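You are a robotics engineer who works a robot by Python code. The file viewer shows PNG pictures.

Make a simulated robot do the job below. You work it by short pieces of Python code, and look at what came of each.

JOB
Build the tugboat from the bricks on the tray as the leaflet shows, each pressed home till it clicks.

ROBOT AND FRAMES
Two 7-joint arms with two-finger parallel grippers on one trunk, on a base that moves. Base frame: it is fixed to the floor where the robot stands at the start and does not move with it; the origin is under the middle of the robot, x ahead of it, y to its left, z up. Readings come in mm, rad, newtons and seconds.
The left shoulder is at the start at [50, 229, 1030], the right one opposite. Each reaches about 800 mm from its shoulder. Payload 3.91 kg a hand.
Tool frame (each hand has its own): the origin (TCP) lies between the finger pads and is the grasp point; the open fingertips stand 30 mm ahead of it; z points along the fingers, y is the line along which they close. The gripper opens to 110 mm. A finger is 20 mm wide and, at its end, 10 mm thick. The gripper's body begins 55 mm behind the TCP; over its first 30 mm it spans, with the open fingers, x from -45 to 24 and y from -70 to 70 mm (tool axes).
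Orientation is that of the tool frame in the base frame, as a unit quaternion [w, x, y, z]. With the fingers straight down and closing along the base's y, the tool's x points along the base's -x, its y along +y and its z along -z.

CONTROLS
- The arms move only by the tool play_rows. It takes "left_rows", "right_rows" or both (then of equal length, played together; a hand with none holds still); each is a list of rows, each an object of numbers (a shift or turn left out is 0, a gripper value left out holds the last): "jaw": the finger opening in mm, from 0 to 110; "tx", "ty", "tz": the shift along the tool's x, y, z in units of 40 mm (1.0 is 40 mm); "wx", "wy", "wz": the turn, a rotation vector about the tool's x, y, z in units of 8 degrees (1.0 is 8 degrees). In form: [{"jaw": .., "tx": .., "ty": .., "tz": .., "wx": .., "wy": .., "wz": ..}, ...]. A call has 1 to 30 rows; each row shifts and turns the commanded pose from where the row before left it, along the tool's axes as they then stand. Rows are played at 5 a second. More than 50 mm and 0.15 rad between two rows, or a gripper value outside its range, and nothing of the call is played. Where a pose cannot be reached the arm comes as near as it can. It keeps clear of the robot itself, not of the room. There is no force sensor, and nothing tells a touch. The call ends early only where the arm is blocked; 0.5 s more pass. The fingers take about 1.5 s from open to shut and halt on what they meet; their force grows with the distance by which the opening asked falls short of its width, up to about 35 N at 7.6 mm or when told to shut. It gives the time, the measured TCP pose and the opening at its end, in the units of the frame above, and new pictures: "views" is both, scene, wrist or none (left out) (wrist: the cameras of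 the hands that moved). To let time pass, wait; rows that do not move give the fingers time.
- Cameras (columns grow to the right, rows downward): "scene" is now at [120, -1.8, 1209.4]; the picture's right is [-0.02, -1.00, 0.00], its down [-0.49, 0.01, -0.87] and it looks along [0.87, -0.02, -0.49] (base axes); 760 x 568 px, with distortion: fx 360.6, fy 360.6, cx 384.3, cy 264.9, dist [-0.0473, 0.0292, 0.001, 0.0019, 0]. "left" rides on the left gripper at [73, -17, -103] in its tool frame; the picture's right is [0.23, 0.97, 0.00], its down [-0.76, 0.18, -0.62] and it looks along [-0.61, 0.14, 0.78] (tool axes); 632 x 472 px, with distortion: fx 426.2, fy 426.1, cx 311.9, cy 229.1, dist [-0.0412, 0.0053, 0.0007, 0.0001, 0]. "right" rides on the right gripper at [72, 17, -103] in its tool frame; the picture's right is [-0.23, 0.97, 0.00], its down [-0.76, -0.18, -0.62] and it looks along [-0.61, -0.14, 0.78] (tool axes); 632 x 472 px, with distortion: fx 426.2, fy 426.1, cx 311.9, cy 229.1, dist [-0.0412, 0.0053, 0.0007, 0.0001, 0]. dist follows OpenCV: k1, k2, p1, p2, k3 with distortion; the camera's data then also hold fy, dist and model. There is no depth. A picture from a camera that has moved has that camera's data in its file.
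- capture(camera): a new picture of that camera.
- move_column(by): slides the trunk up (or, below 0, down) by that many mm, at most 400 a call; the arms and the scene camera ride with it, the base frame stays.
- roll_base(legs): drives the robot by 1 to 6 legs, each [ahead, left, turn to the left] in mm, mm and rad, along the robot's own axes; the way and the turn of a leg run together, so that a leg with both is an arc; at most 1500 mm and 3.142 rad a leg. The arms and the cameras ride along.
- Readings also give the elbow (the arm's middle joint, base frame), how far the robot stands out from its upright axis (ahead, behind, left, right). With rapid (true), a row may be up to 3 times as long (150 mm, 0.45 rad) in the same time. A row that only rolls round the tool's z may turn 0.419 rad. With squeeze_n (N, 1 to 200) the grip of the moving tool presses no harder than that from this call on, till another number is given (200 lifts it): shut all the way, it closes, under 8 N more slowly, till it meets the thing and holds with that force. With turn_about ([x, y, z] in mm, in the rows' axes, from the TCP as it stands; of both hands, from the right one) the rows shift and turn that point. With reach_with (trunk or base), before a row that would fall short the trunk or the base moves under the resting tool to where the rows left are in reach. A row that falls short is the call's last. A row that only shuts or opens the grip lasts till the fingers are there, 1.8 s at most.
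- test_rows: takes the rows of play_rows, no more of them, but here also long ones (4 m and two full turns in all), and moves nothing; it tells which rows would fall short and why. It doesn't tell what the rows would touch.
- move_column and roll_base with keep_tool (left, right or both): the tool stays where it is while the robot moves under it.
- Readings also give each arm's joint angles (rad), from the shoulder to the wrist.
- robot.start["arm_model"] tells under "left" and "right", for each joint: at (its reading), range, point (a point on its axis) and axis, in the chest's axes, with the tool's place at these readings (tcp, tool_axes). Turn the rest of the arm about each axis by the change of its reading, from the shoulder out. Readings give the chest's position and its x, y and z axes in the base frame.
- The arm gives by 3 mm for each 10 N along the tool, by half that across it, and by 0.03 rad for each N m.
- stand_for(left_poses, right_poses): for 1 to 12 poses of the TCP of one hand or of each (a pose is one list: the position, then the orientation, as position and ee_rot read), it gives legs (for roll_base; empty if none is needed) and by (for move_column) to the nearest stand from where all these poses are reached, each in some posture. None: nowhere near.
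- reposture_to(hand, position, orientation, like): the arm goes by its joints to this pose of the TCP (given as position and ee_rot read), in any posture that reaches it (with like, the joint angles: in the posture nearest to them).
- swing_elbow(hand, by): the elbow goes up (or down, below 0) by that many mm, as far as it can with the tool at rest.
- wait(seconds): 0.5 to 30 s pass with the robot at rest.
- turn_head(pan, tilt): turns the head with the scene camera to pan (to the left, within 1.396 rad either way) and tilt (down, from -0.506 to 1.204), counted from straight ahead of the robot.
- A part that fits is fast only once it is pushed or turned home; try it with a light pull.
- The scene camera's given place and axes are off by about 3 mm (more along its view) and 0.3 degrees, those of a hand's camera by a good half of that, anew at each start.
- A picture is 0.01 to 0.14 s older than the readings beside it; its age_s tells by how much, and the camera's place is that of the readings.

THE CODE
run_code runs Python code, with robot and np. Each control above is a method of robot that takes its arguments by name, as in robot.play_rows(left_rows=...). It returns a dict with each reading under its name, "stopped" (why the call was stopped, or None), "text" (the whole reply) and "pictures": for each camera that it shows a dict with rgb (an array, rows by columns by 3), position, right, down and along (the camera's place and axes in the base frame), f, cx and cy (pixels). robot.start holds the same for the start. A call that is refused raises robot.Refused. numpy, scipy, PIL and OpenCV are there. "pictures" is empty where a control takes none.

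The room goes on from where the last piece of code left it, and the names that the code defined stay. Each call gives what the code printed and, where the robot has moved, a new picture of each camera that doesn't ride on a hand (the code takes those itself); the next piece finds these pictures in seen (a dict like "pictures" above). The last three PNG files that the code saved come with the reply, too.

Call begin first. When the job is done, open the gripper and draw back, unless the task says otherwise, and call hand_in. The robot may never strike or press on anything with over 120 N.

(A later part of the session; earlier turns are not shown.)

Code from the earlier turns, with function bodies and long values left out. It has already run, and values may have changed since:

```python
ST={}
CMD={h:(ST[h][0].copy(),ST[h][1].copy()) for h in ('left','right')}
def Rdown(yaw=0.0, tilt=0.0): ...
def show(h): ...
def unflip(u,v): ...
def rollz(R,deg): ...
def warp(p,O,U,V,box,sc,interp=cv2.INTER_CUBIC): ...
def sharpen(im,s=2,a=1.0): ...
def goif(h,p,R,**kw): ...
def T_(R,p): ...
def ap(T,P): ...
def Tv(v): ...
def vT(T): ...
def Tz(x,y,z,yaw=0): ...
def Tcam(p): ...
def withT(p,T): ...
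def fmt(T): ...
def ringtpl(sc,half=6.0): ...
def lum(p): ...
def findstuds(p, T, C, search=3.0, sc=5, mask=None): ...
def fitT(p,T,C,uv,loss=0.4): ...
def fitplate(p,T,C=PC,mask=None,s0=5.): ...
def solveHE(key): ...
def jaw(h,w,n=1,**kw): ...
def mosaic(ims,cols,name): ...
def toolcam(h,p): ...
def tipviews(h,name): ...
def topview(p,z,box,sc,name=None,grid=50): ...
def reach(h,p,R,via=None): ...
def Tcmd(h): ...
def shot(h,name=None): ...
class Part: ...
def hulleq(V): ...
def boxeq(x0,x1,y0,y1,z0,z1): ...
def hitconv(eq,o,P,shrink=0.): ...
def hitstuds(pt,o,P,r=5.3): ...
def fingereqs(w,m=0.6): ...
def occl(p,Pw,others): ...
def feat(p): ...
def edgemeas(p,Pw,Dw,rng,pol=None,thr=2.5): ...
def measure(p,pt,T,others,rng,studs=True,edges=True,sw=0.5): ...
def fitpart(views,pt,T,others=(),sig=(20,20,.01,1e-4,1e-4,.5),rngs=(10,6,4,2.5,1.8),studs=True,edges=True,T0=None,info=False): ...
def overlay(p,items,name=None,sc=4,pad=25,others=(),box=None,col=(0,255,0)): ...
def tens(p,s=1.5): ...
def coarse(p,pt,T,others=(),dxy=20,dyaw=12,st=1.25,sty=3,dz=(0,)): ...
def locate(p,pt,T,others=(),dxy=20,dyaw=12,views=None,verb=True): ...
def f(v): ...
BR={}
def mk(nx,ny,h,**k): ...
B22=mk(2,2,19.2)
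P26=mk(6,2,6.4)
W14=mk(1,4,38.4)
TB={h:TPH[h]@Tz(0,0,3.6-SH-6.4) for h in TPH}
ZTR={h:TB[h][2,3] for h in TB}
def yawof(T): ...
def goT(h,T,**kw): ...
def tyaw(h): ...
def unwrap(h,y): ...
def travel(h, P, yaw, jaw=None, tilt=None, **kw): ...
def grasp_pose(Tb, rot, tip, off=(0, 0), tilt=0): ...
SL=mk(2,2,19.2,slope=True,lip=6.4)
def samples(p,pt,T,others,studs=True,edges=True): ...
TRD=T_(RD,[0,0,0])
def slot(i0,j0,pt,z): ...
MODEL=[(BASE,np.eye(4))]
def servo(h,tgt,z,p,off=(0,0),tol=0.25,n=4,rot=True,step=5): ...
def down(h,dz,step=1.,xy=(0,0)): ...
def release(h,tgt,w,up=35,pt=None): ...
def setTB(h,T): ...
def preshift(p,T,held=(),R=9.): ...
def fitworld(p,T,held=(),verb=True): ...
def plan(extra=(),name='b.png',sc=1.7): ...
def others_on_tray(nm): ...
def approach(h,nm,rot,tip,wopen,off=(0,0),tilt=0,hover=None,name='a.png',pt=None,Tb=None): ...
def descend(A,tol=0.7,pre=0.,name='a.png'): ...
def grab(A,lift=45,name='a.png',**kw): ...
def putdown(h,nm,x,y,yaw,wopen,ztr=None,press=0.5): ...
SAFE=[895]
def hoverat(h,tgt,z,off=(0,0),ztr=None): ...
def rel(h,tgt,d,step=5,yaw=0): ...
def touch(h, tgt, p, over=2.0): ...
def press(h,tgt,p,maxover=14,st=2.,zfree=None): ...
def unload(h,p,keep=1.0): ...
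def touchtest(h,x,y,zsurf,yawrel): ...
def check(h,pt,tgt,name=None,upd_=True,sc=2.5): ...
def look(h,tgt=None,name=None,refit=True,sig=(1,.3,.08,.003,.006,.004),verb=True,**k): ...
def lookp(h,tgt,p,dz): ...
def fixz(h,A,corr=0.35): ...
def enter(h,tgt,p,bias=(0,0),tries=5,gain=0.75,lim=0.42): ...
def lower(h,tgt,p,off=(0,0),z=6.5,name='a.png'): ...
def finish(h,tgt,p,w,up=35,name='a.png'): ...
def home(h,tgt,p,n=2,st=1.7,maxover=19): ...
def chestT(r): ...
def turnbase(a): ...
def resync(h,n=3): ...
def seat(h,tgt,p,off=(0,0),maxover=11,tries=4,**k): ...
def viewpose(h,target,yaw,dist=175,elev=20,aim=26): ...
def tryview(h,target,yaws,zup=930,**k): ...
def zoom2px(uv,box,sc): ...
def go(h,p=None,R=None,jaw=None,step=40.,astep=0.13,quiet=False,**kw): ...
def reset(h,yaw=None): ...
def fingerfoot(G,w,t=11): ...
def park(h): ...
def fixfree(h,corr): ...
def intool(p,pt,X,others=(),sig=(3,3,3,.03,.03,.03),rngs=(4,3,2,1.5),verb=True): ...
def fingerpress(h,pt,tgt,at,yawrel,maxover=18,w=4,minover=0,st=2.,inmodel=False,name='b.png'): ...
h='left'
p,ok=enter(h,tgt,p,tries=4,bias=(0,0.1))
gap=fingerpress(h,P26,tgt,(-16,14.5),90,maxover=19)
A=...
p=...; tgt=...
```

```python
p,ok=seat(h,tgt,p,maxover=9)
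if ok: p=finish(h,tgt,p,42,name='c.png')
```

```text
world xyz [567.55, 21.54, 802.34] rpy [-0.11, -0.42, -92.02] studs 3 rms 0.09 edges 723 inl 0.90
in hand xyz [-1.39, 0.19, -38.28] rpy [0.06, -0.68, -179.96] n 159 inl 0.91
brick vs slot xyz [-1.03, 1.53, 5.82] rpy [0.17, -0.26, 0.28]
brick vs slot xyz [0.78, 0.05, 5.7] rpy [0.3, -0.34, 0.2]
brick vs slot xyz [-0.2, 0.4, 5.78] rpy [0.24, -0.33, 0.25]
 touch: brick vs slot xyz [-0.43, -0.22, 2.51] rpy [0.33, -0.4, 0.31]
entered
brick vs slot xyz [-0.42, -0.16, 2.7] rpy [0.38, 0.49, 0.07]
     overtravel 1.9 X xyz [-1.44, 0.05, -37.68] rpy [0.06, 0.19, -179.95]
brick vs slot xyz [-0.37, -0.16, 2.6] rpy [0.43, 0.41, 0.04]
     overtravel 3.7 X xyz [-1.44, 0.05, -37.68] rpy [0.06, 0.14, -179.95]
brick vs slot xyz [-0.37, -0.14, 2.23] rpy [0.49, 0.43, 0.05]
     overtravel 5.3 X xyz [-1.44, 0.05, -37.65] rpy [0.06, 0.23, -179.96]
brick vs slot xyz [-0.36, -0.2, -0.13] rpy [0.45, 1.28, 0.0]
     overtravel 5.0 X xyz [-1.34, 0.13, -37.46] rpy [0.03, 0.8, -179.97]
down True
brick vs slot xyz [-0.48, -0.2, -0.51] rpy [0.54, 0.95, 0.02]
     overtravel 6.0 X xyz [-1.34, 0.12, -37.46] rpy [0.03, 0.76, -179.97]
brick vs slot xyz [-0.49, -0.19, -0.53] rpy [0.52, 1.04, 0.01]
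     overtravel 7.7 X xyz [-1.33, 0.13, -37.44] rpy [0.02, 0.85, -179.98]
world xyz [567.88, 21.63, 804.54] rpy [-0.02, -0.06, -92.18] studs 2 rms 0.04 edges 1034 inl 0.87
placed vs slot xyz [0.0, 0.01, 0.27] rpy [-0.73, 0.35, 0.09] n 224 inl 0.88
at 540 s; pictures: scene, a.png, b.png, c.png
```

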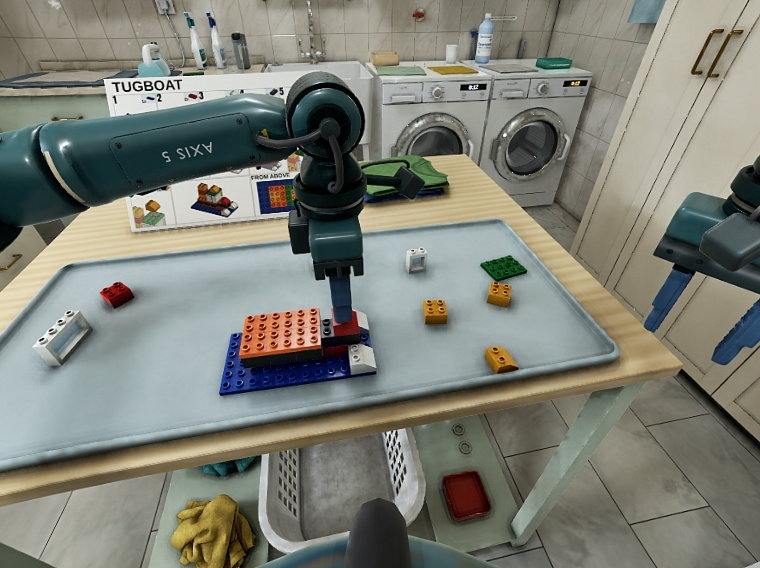

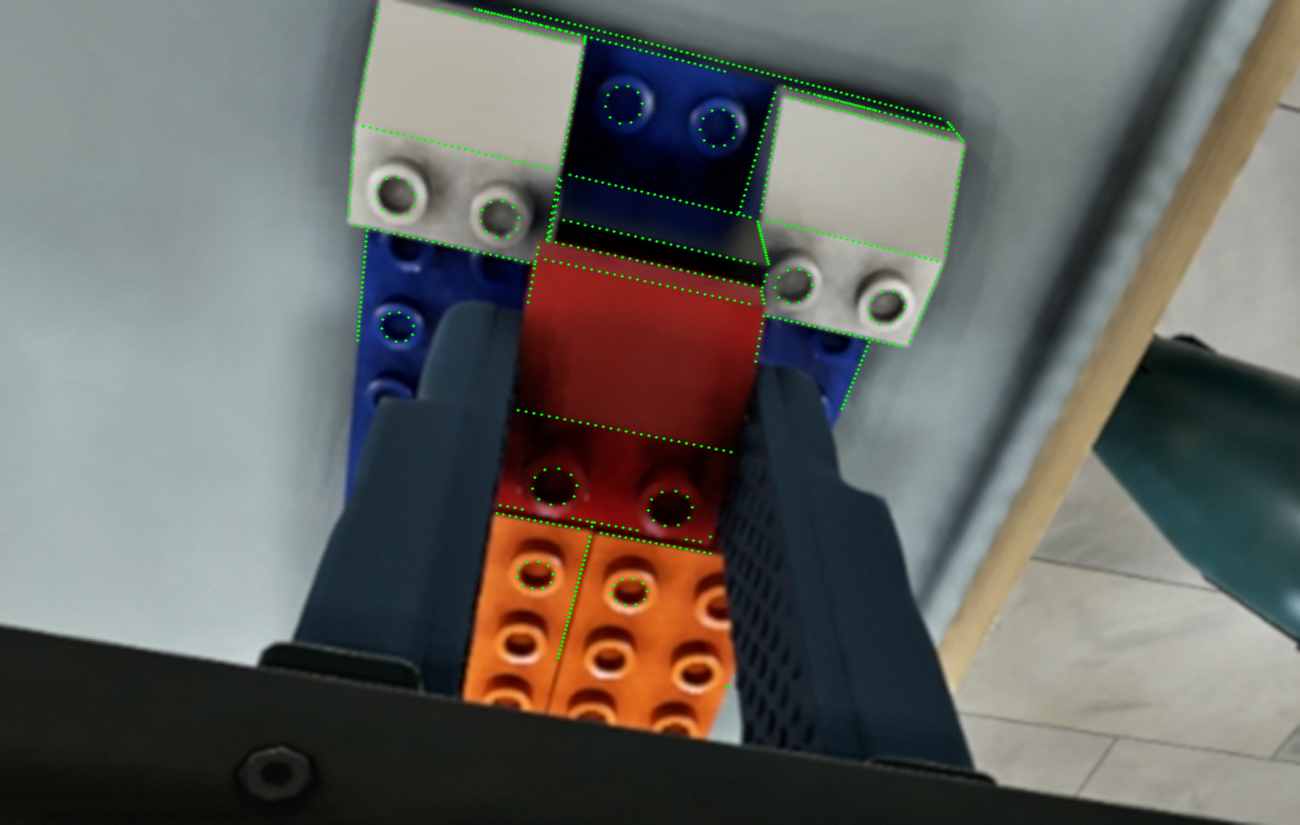

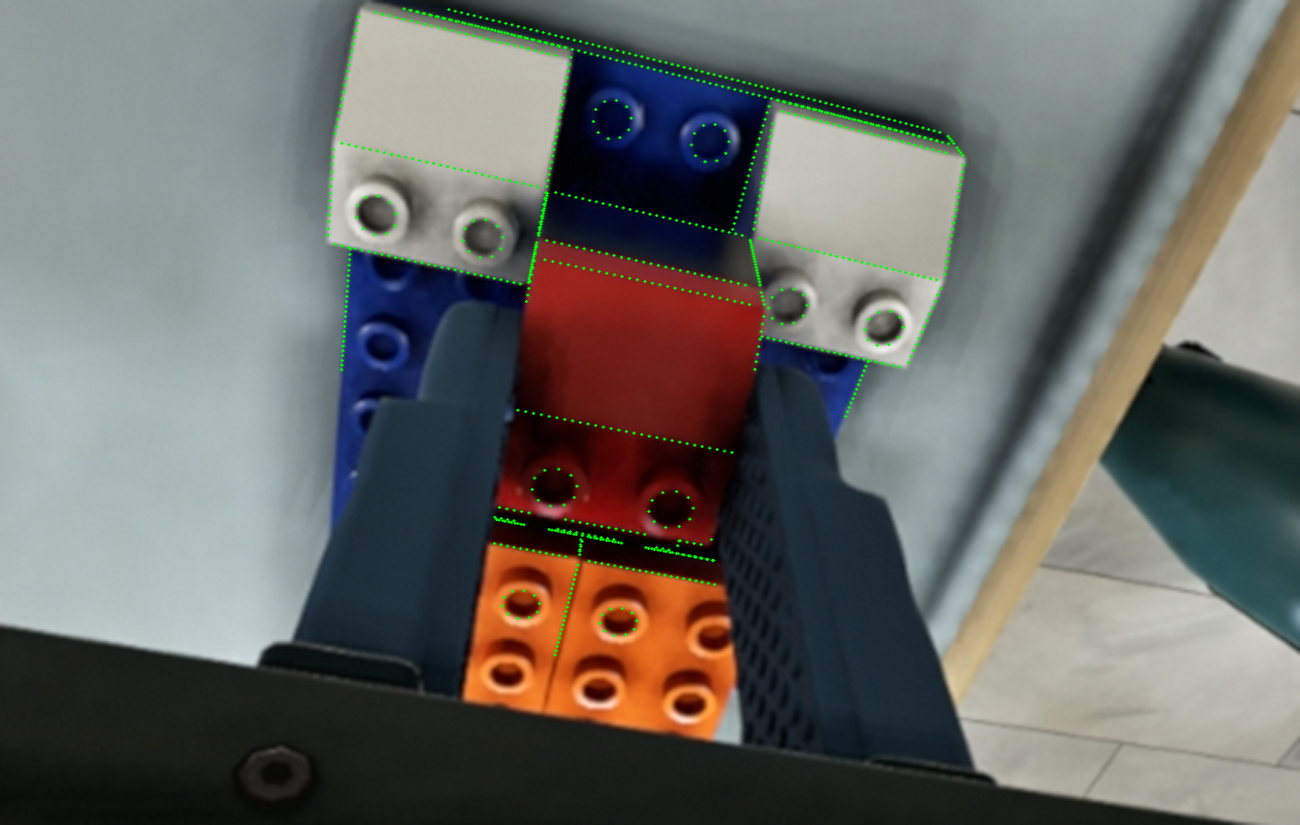

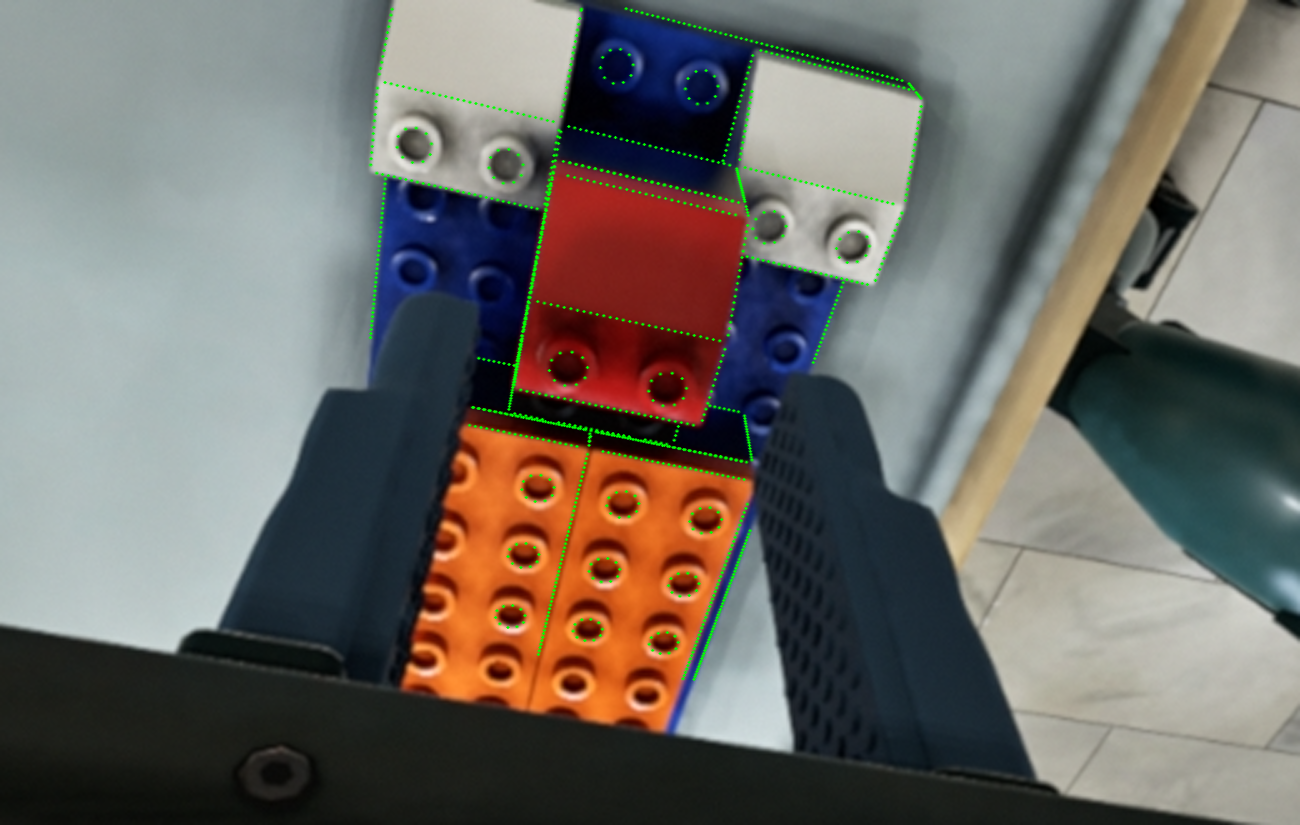

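```python
SAFE[0]=925
go(h,CMD[h][0]+[0,0,20],step=10,quiet=True)
Tw=BR['win4'][1]
ims=[]
for yaw in (78.4,250):
    P=Tw[:3,3]-45*np.array([np.cos(np.radians(yaw)),np.sin(np.radians(yaw)),0]); P[2]=925
    if travel(h,P,yaw,jaw=90):
        go(h,[P[0],P[1],895],step=12,quiet=True); q=shot(h)
        T=locate(q,W14,Tz(Tw[0,3],Tw[1,3],ZTR[h],yawof(Tw)),dxy=7,dyaw=3)
        sgn=-1 if yaw<100 else 1
        # draw the opening's bottom edge at several depths
        im=overlay(q,[(W14,T)],sc=4,pad=10); ims.append(im)
        O=ap(T,[[sgn*7.8,-sgn*36,42]])[0]; ims.append(warp(q,O,sgn*T[:3,1],np.array([0,0,-1.]),(0,0,72,46),8))
        go(h,[P[0],P[1],925],step=15,quiet=True)
mosaic(ims,2,'a.png')
```

```text
left p [634.4 296.4 923.7] err [-0.5  3.2 -1.3] rerr(deg) [-0.48 -0.18  0.16] w 89.7 j [ 1.69  1.24 -1.42  1.74 -1.48  1.81 -1.06] t 542.6
xyz [643.97, 333.29, 805.3] rpy [-0.0, -0.0, 78.21] n 321 inl 0.86 med 0.17
left p [658.5 382.1 926.6] err [-0.9  2.6  1.6] rerr(deg) [-0.41 -0.23  0.3 ] w 89.7 j [ 1.67  1.3  -1.41  1.52 -1.56  1.82  1.64] t 550.1
xyz [643.97, 334.77, 805.3] rpy [0.0, 0.0, 78.69] n 315 inl 0.84 med 0.24
at 552 s; pictures: scene, a.png
```

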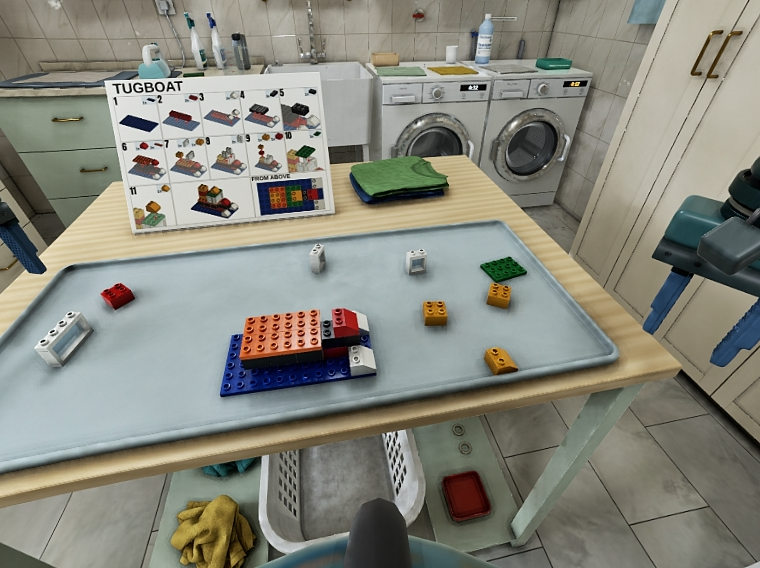

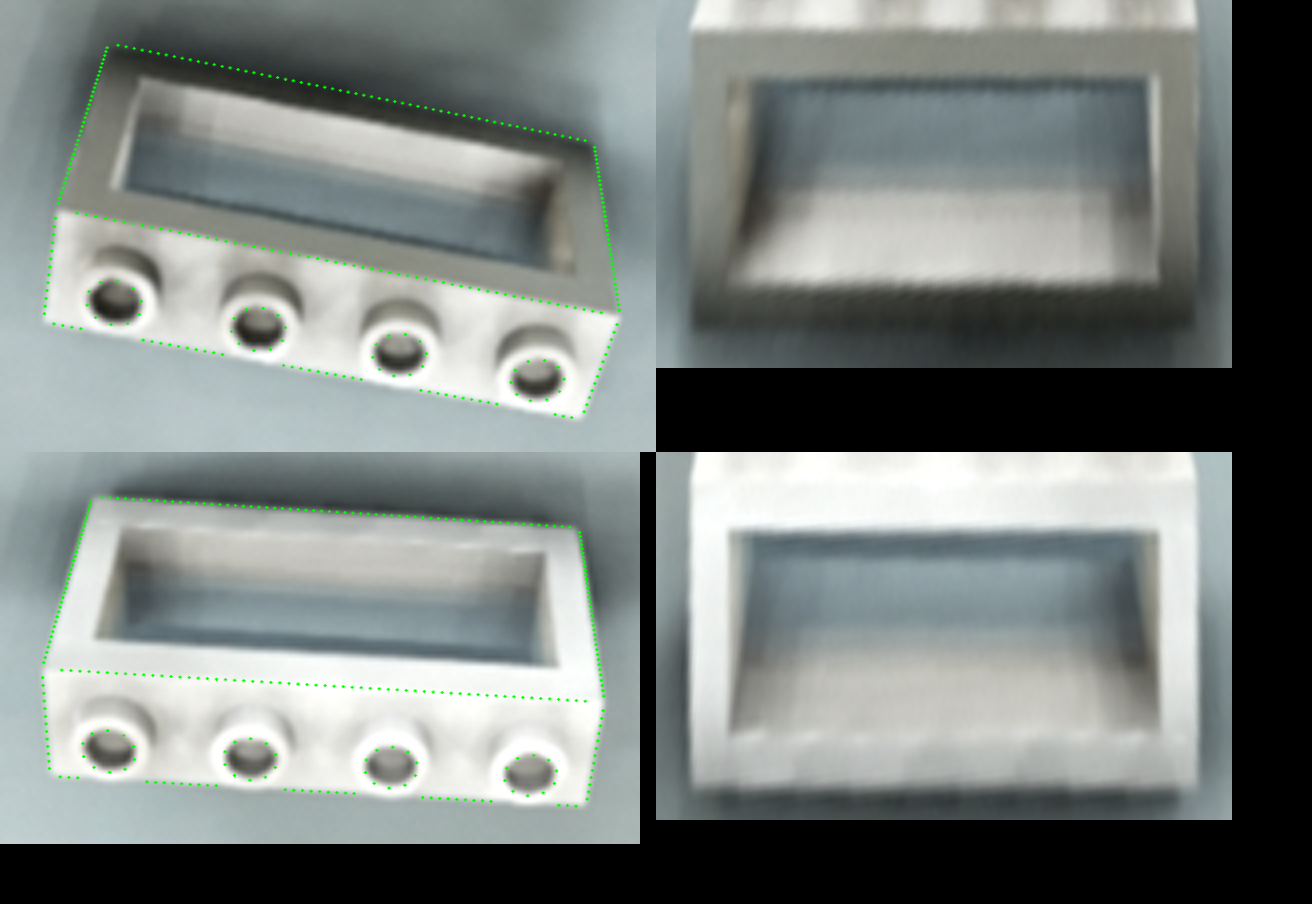

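```python
resync(h,3)
BR['win4']=(W14,Tz(644,337,ZTR[h],78.4))
A=approach(h,'win4',0,12,76)
if A and descend(A):
    grab(A,lift=60,name='b.png'); fixfree(h,-0.2)
    if ST[h+'_w']>55:
        tgt=slot(7,1,W14,51.2)@Tz(0,0,0,180)
        p=hoverat(h,tgt,14)
```

```text
resync left [-0.4  2.1  0.6]
left p [642.2 337.8 925.6] err [-1.8  0.8  0.6] rerr(deg) [-0.16 -0.01  0.01] w 75.5 j [ 1.63  1.29 -1.38  1.66 -1.53  1.82 -1.19] t 557.6
high  xyz [643.95, 336.07, 805.3] rpy [-0.0, -0.0, 78.55] 311 0.92
hover xyz [643.75, 336.18, 804.69] rpy [-0.0, -0.0, 78.44] 315 0.94
grasp err xyz [1.09, 0.22, -0.76] rpy [0.0, -0.0, -0.15] 303 0.86
grasp err xyz [-0.21, -0.02, 0.21] rpy [0.0, 0.0, -0.13] 305 0.86
width 62.6
in hand xyz [0.09, 0.01, -42.05] rpy [-0.02, -0.13, -0.17] n 253 inl 0.91
width 62.6
held xyz [0.22, 0.04, -42.25] rpy [-0.02, -0.13, -0.17]
left p [569.9  -1.6 931.8] err [2.9 0.9 0.9] rerr(deg) [-0.09  0.07  0.18] w 62.6 j [ 1.7   0.5  -1.4   1.77 -1.41  1.77 -0.11] t 567.8
brick vs slot xyz [-3.7, -1.75, 32.74] rpy [-0.08, -0.01, -0.32]
world xyz [567.59, 25.51, 803.99] rpy [-0.06, -0.01, -91.69] studs 4 rms 0.04 edges 794 inl 0.81
in hand xyz [0.04, -0.04, -42.25] rpy [-0.08, 0.09, -0.11] n 255 inl 0.90
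brick vs slot xyz [-0.7, 1.5, 15.3] rpy [-0.14, 0.09, -0.43]
at 569 s; pictures: scene, b.png, a.png
```

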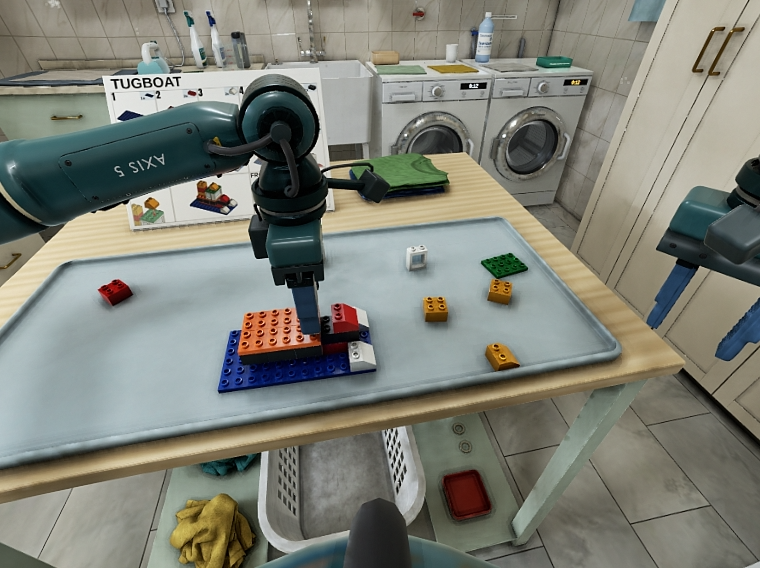

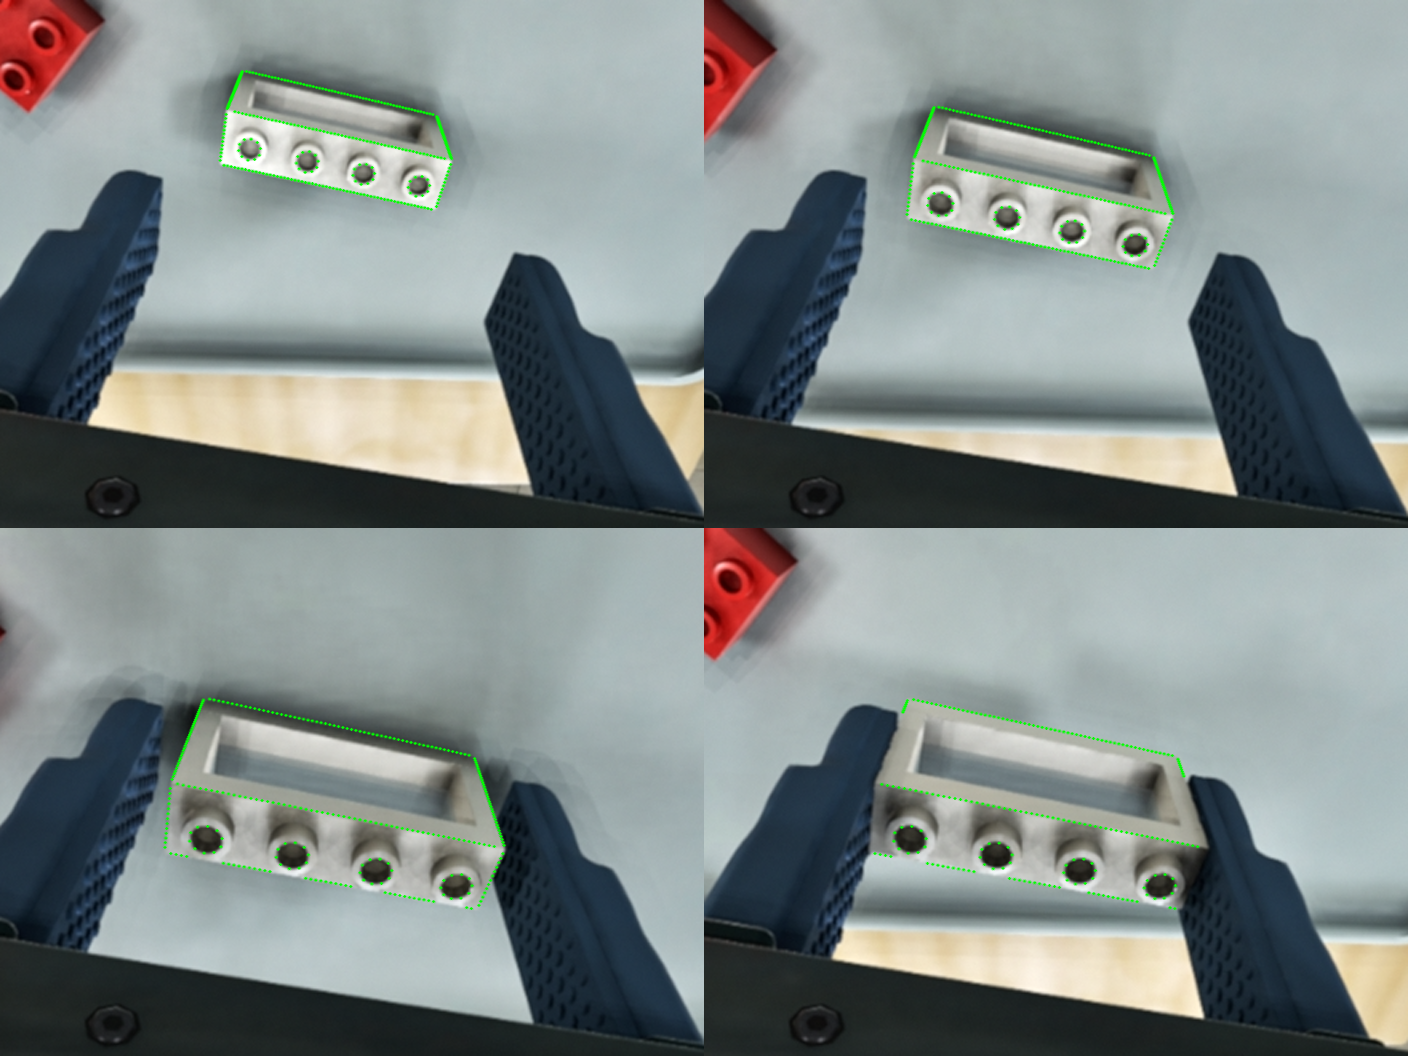

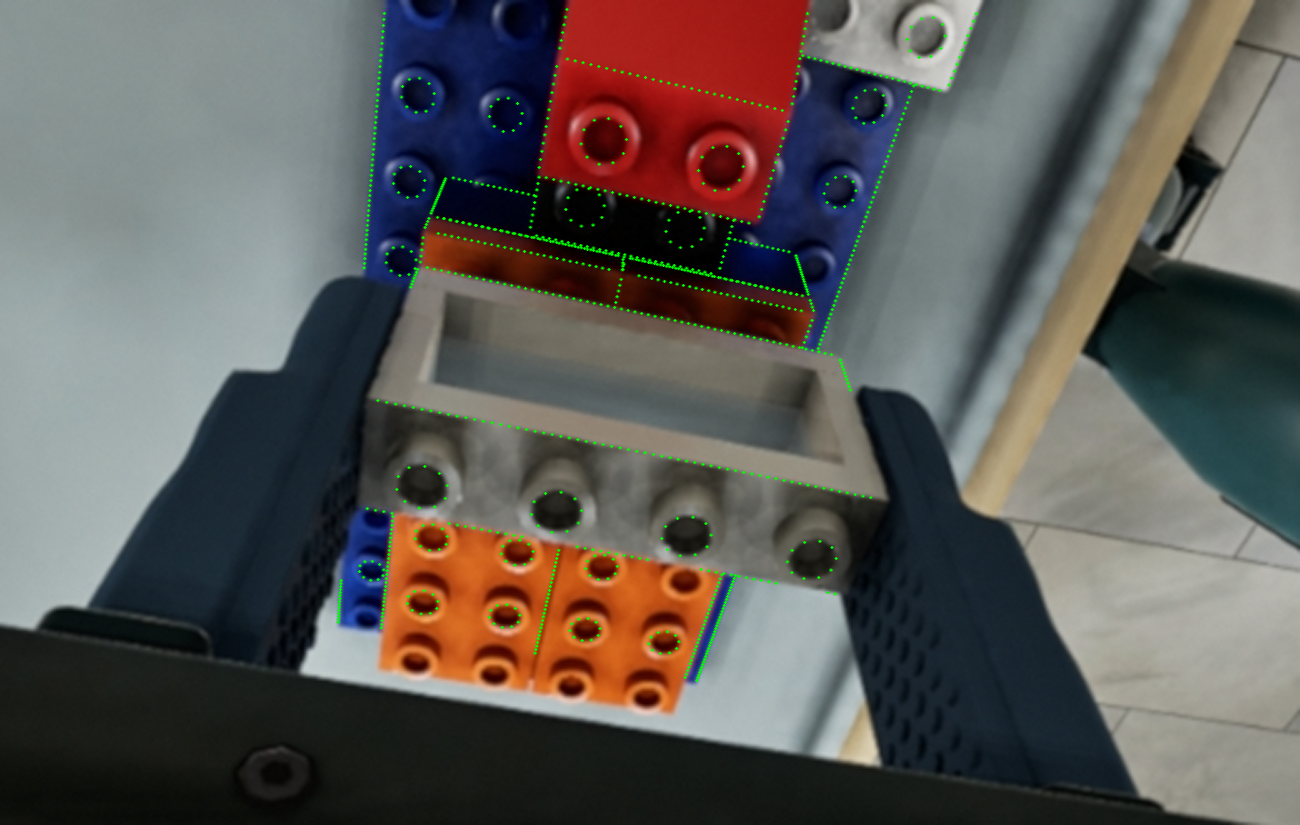

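```python
p,ok=seat(h,tgt,p,maxover=10)
if ok: p=finish(h,tgt,p,76,up=42,name='c.png')
```

```text
world xyz [567.42, 24.88, 803.66] rpy [-0.11, -0.07, -91.68] studs 4 rms 0.08 edges 814 inl 0.83
in hand xyz [0.0, -0.04, -42.23] rpy [-0.11, 0.15, -0.1] n 254 inl 0.91
brick vs slot xyz [0.54, -0.1, 6.82] rpy [-0.22, 0.09, -0.0]
brick vs slot xyz [0.56, -0.1, 5.75] rpy [-0.21, 0.04, 0.01]
brick vs slot xyz [-0.37, 0.12, 5.63] rpy [-0.23, 0.03, 0.01]
 touch: brick vs slot xyz [0.06, 0.12, 3.39] rpy [-0.28, -0.01, -0.1]
entered
brick vs slot xyz [0.08, 0.08, 3.1] rpy [-0.3, 0.02, -0.11]
     overtravel 2.9 X xyz [0.04, -0.07, -42.27] rpy [-0.11, 0.12, -0.12]
brick vs slot xyz [0.11, 0.05, 2.73] rpy [-0.37, 0.09, -0.09]
     overtravel 4.5 X xyz [0.06, -0.07, -42.29] rpy [-0.11, 0.11, -0.12]
brick vs slot xyz [0.11, 0.04, 2.42] rpy [-0.43, 0.08, -0.06]
     overtravel 6.2 X xyz [0.06, -0.06, -42.26] rpy [-0.13, 0.08, -0.1]
brick vs slot xyz [0.14, 0.02, 0.34] rpy [-0.38, -0.18, -0.13]
     overtravel 6.1 X xyz [0.1, -0.08, -42.18] rpy [-0.12, -0.07, -0.13]
down True
brick vs slot xyz [0.1, 0.05, -0.35] rpy [-0.49, 0.18, -0.08]
     overtravel 7.4 X xyz [0.05, -0.03, -42.46] rpy [-0.1, 0.24, -0.1]
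brick vs slot xyz [0.1, 0.05, -0.25] rpy [-0.58, 0.1, -0.06]
     overtravel 9.0 X xyz [0.06, -0.04, -42.31] rpy [-0.09, 0.11, -0.09]
world xyz [568.5, 25.28, 802.45] rpy [-0.1, -0.01, -91.59] studs 4 rms 0.04 edges 1181 inl 0.81
placed vs slot xyz [-0.02, 0.0, 0.31] rpy [-0.3, -0.13, 0.05] n 354 inl 0.92
at 579 s; pictures: scene, a.png, b.png, c.png
```

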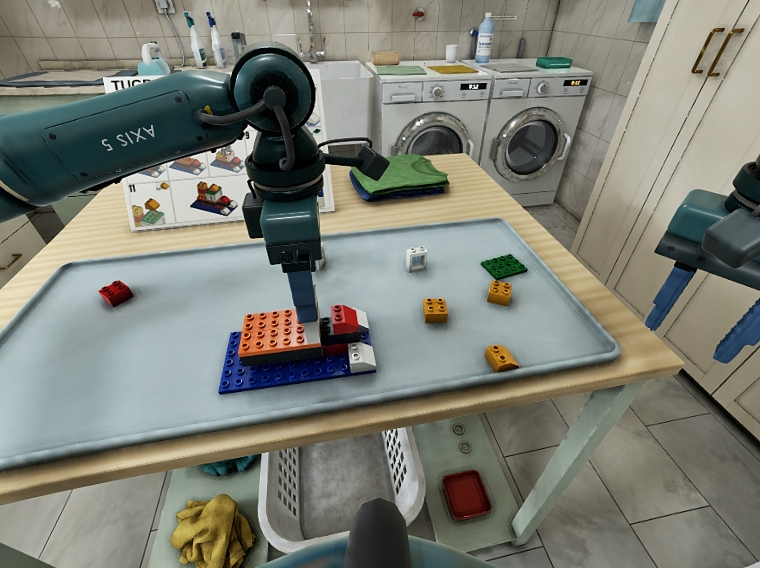

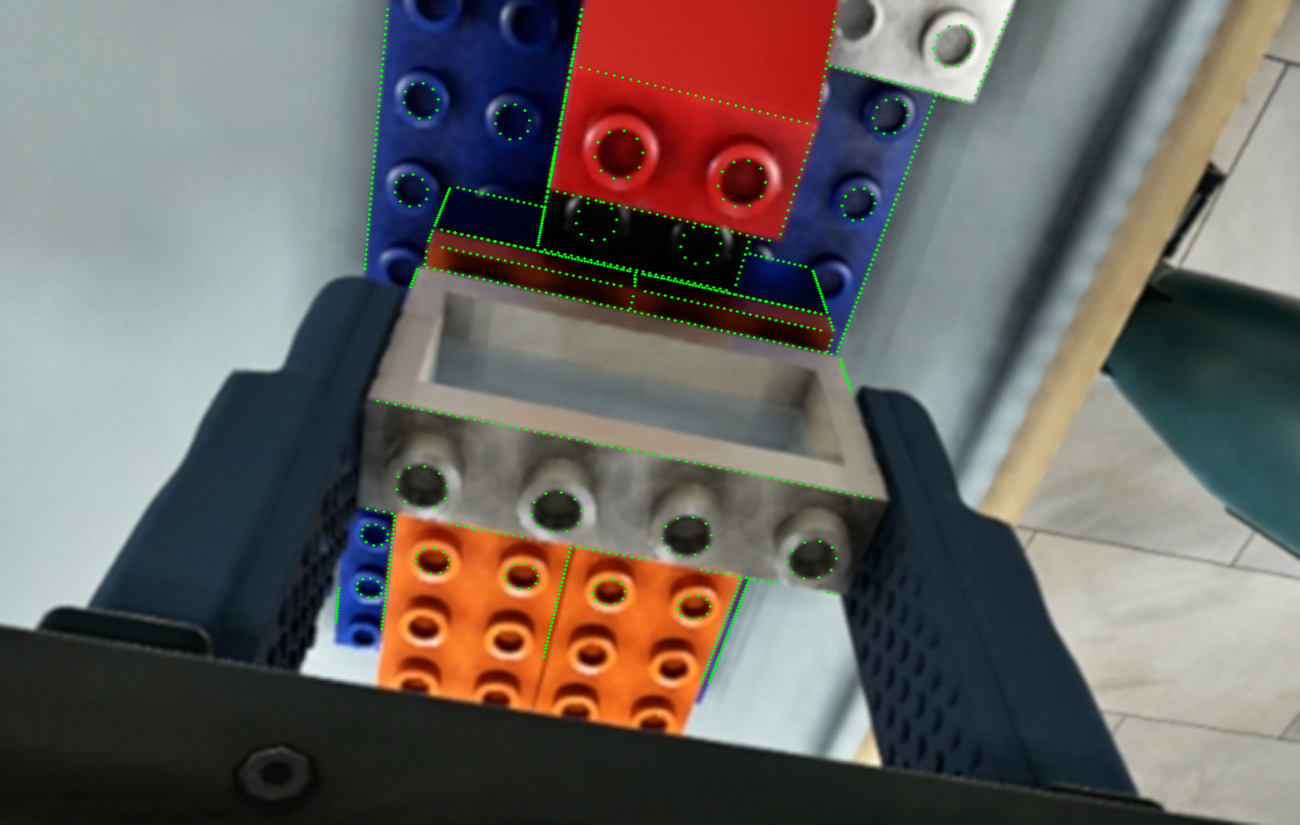

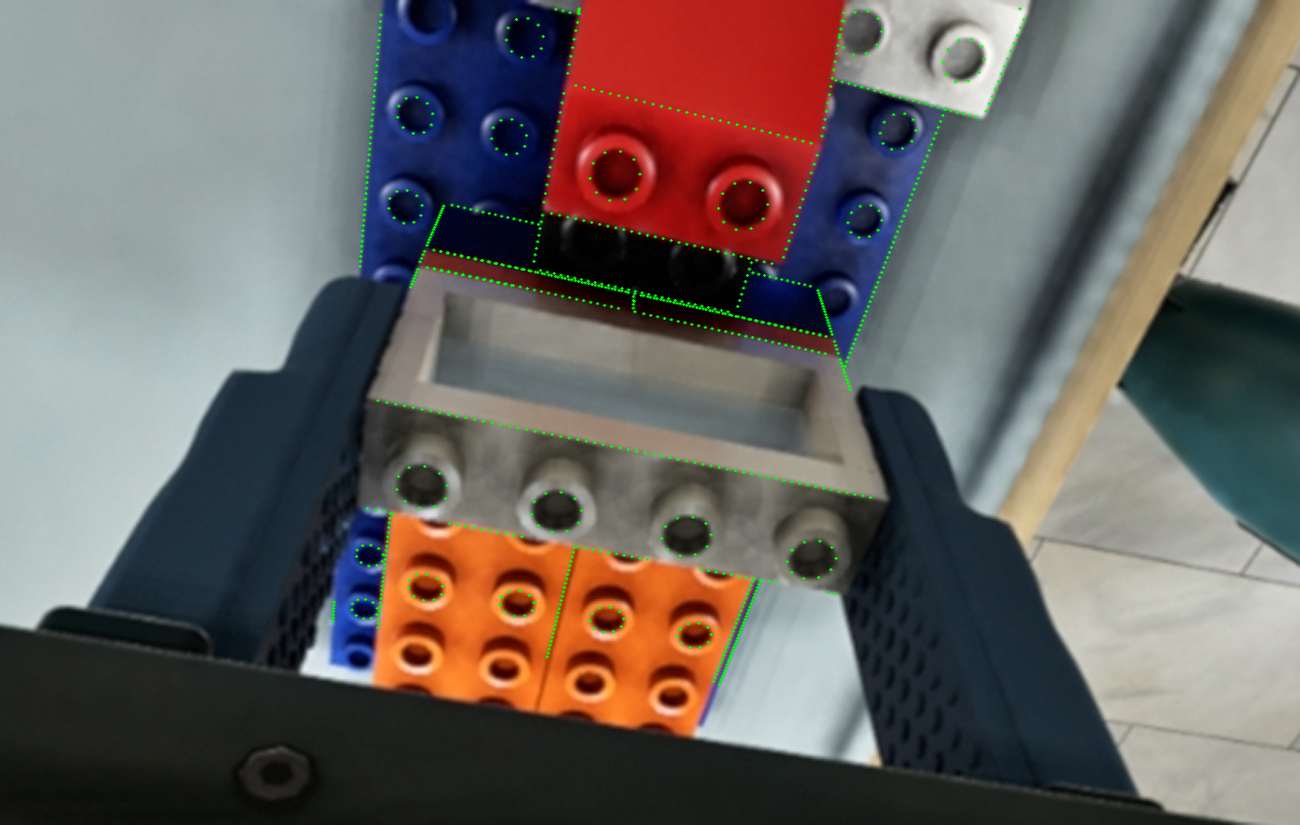

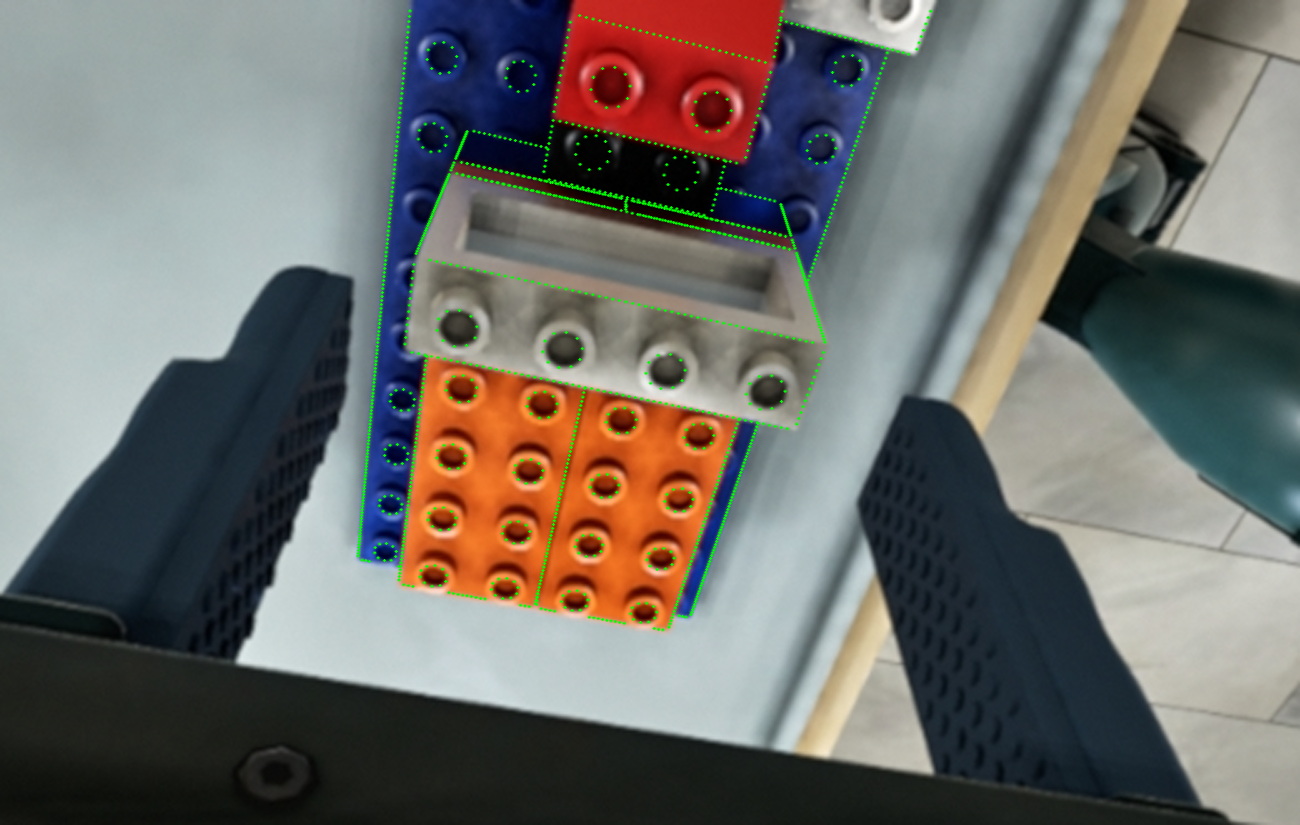

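```python
SAFE[0]=948
go(h,[CMD[h][0][0],CMD[h][0][1],960],step=15,quiet=True); park('left')
h='right'
A=approach(h,'yelA',0,8.5,44)
if A and descend(A):
    grab(A,lift=60,name='b.png'); fixfree(h,0.0)
    if ST[h+'_w']>25:
        tgt=slot(2,2,B22,51.2)
        p=hoverat(h,tgt,14)
```

```text
left p [523.9 215.8 961. ] err [-0.8 -1.4  1. ] rerr(deg) [-0.26  0.01  0.19] w 75.6 j [ 1.76  1.23 -1.3   2.15 -1.25  1.9  -1.37] t 582.0
right p [ 599.8 -172.3  944.3] err [-0.2  2.7 -3.7] rerr(deg) [-0.16 -0.01  0.06] w 44.4 j [ 2.04  0.36 -1.88  1.46 -1.13  1.5  -0.58] t 583.9
high  xyz [601.45, -178.29, 804.25] rpy [-0.0, 0.0, -100.05] 257 0.74
hover xyz [601.85, -175.14, 806.06] rpy [-0.0, -0.0, -99.8] 256 0.98
grasp err xyz [-1.32, 1.08, -0.48] rpy [0.0, -0.0, 0.45] 248 0.90
grasp err xyz [0.89, 1.06, 0.63] rpy [0.0, 0.0, -0.15] 246 0.87
grasp err xyz [0.61, -0.21, 0.51] rpy [0.0, 0.0, -0.09] 246 0.87
width 30.4
in hand xyz [0.68, -0.24, -39.22] rpy [-0.03, 0.68, 0.09] n 185 inl 0.82
width 30.4
held xyz [0.68, -0.24, -39.22] rpy [-0.03, 0.68, 0.09]
right p [568.6  75.6 947.3] err [-1.7  1.  -5.2] rerr(deg) [-0.46 -0.22 -0.02] w 30.4 j [ 2.02 -0.28 -1.75  1.08 -1.06  1.52 -0.44] t 594.4
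brick vs slot xyz [-2.58, -1.06, 52.7] rpy [0.15, -0.03, -0.1]
world xyz [567.21, 23.77, 808.7] rpy [-0.29, 0.71, -91.51] studs 9 rms 0.17 edges 713 inl 0.93
in hand xyz [0.61, -0.21, -39.2] rpy [-0.03, 0.65, 0.07] n 186 inl 0.88
brick vs slot xyz [-1.68, 2.02, 8.97] rpy [0.26, -0.06, -0.07]
at 596 s; pictures: scene, b.png, a.png
```

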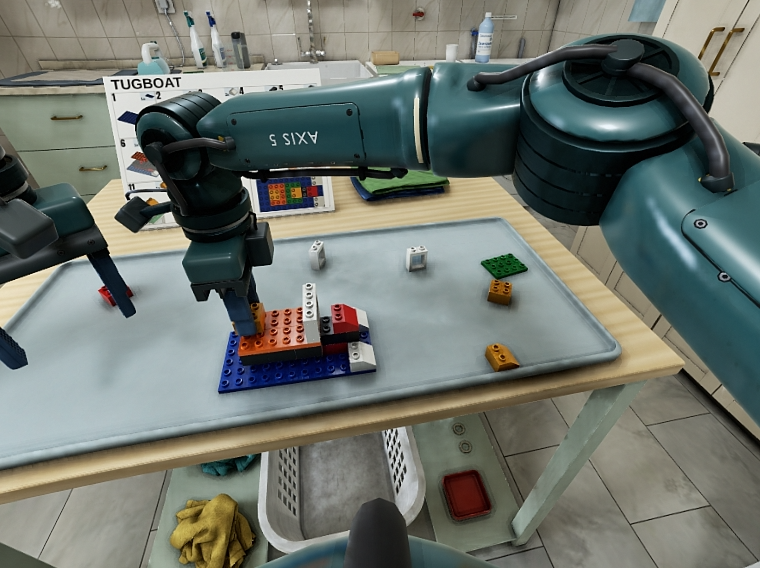

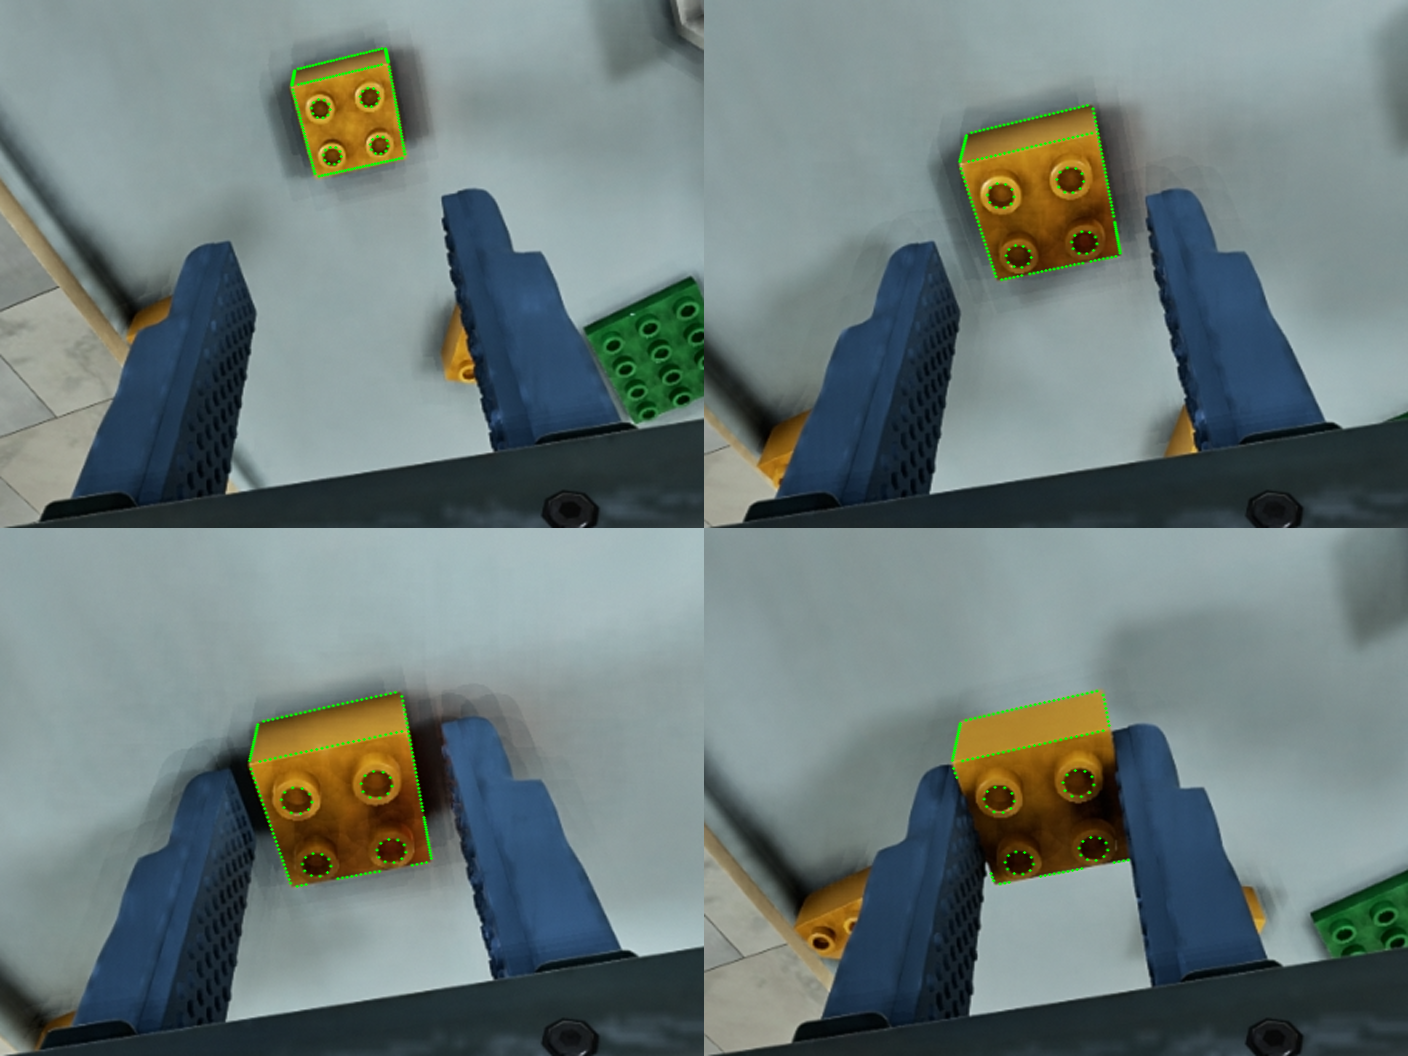

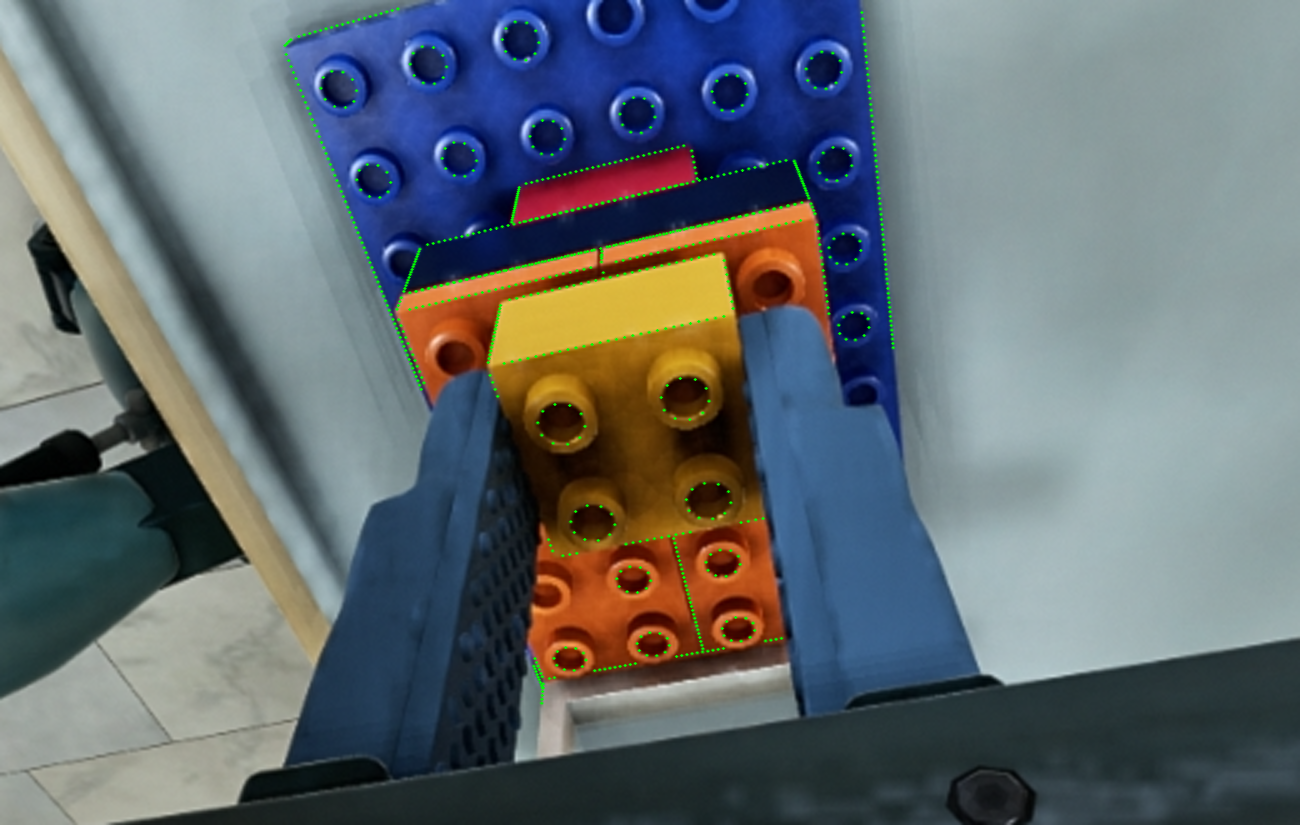

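```python
goif('left',[500,330,960],Rdown(40))
p,ok=seat(h,tgt,p,maxover=10)
if ok: p=finish(h,tgt,p,42,name='c.png')
```

```text
left p [497.5 328.7 962.7] err [-2.5 -1.3  2.7] rerr(deg) [-0.15 -0.21  0.32] w 75.6 j [ 1.74  1.61 -1.24  2.17 -1.28  1.98 -1.62] t 597.4
world xyz [567.73, 24.25, 808.32] rpy [-0.23, 0.71, -91.38] studs 9 rms 0.21 edges 709 inl 0.95
in hand xyz [0.6, -0.19, -39.18] rpy [-0.02, 0.67, 0.08] n 186 inl 0.88
brick vs slot xyz [0.51, -0.3, 6.92] rpy [0.21, -0.04, -0.13]
brick vs slot xyz [0.46, -0.26, 6.92] rpy [0.24, -0.04, -0.13]
 touch: brick vs slot xyz [0.15, -0.19, 3.06] rpy [0.27, -0.04, -0.12]
entered
brick vs slot xyz [0.16, -0.18, 2.52] rpy [0.31, 0.06, -0.03]
     overtravel 2.2 X xyz [0.6, -0.2, -39.17] rpy [-0.02, 0.66, 0.08]
brick vs slot xyz [0.16, -0.17, 2.33] rpy [0.39, 0.07, -0.0]
     overtravel 4.0 X xyz [0.6, -0.2, -39.18] rpy [-0.03, 0.67, 0.09]
brick vs slot xyz [0.23, -0.17, 0.92] rpy [0.39, -0.08, -0.04]
     overtravel 4.6 X xyz [0.64, -0.2, -39.12] rpy [-0.02, 0.53, 0.08]
brick vs slot xyz [0.13, -0.19, -0.45] rpy [0.32, -0.04, -0.03]
     overtravel 5.5 X xyz [0.61, -0.24, -39.26] rpy [-0.06, 0.75, 0.1]
down True
brick vs slot xyz [0.14, -0.2, -0.52] rpy [0.4, 0.03, -0.05]
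     overtravel 7.0 X xyz [0.61, -0.25, -39.26] rpy [-0.06, 0.73, 0.1]
brick vs slot xyz [0.13, -0.19, -0.54] rpy [0.47, 0.06, -0.05]
     overtravel 8.7 X xyz [0.61, -0.25, -39.25] rpy [-0.06, 0.73, 0.1]
world xyz [568.38, 23.84, 808.61] rpy [-0.38, 0.53, -91.42] studs 7 rms 0.18 edges 908 inl 0.91
placed vs slot xyz [0.0, 0.0, -0.22] rpy [0.06, 0.15, -0.05] n 254 inl 0.89
at 607 s; pictures: scene, a.png, b.png, c.png
```

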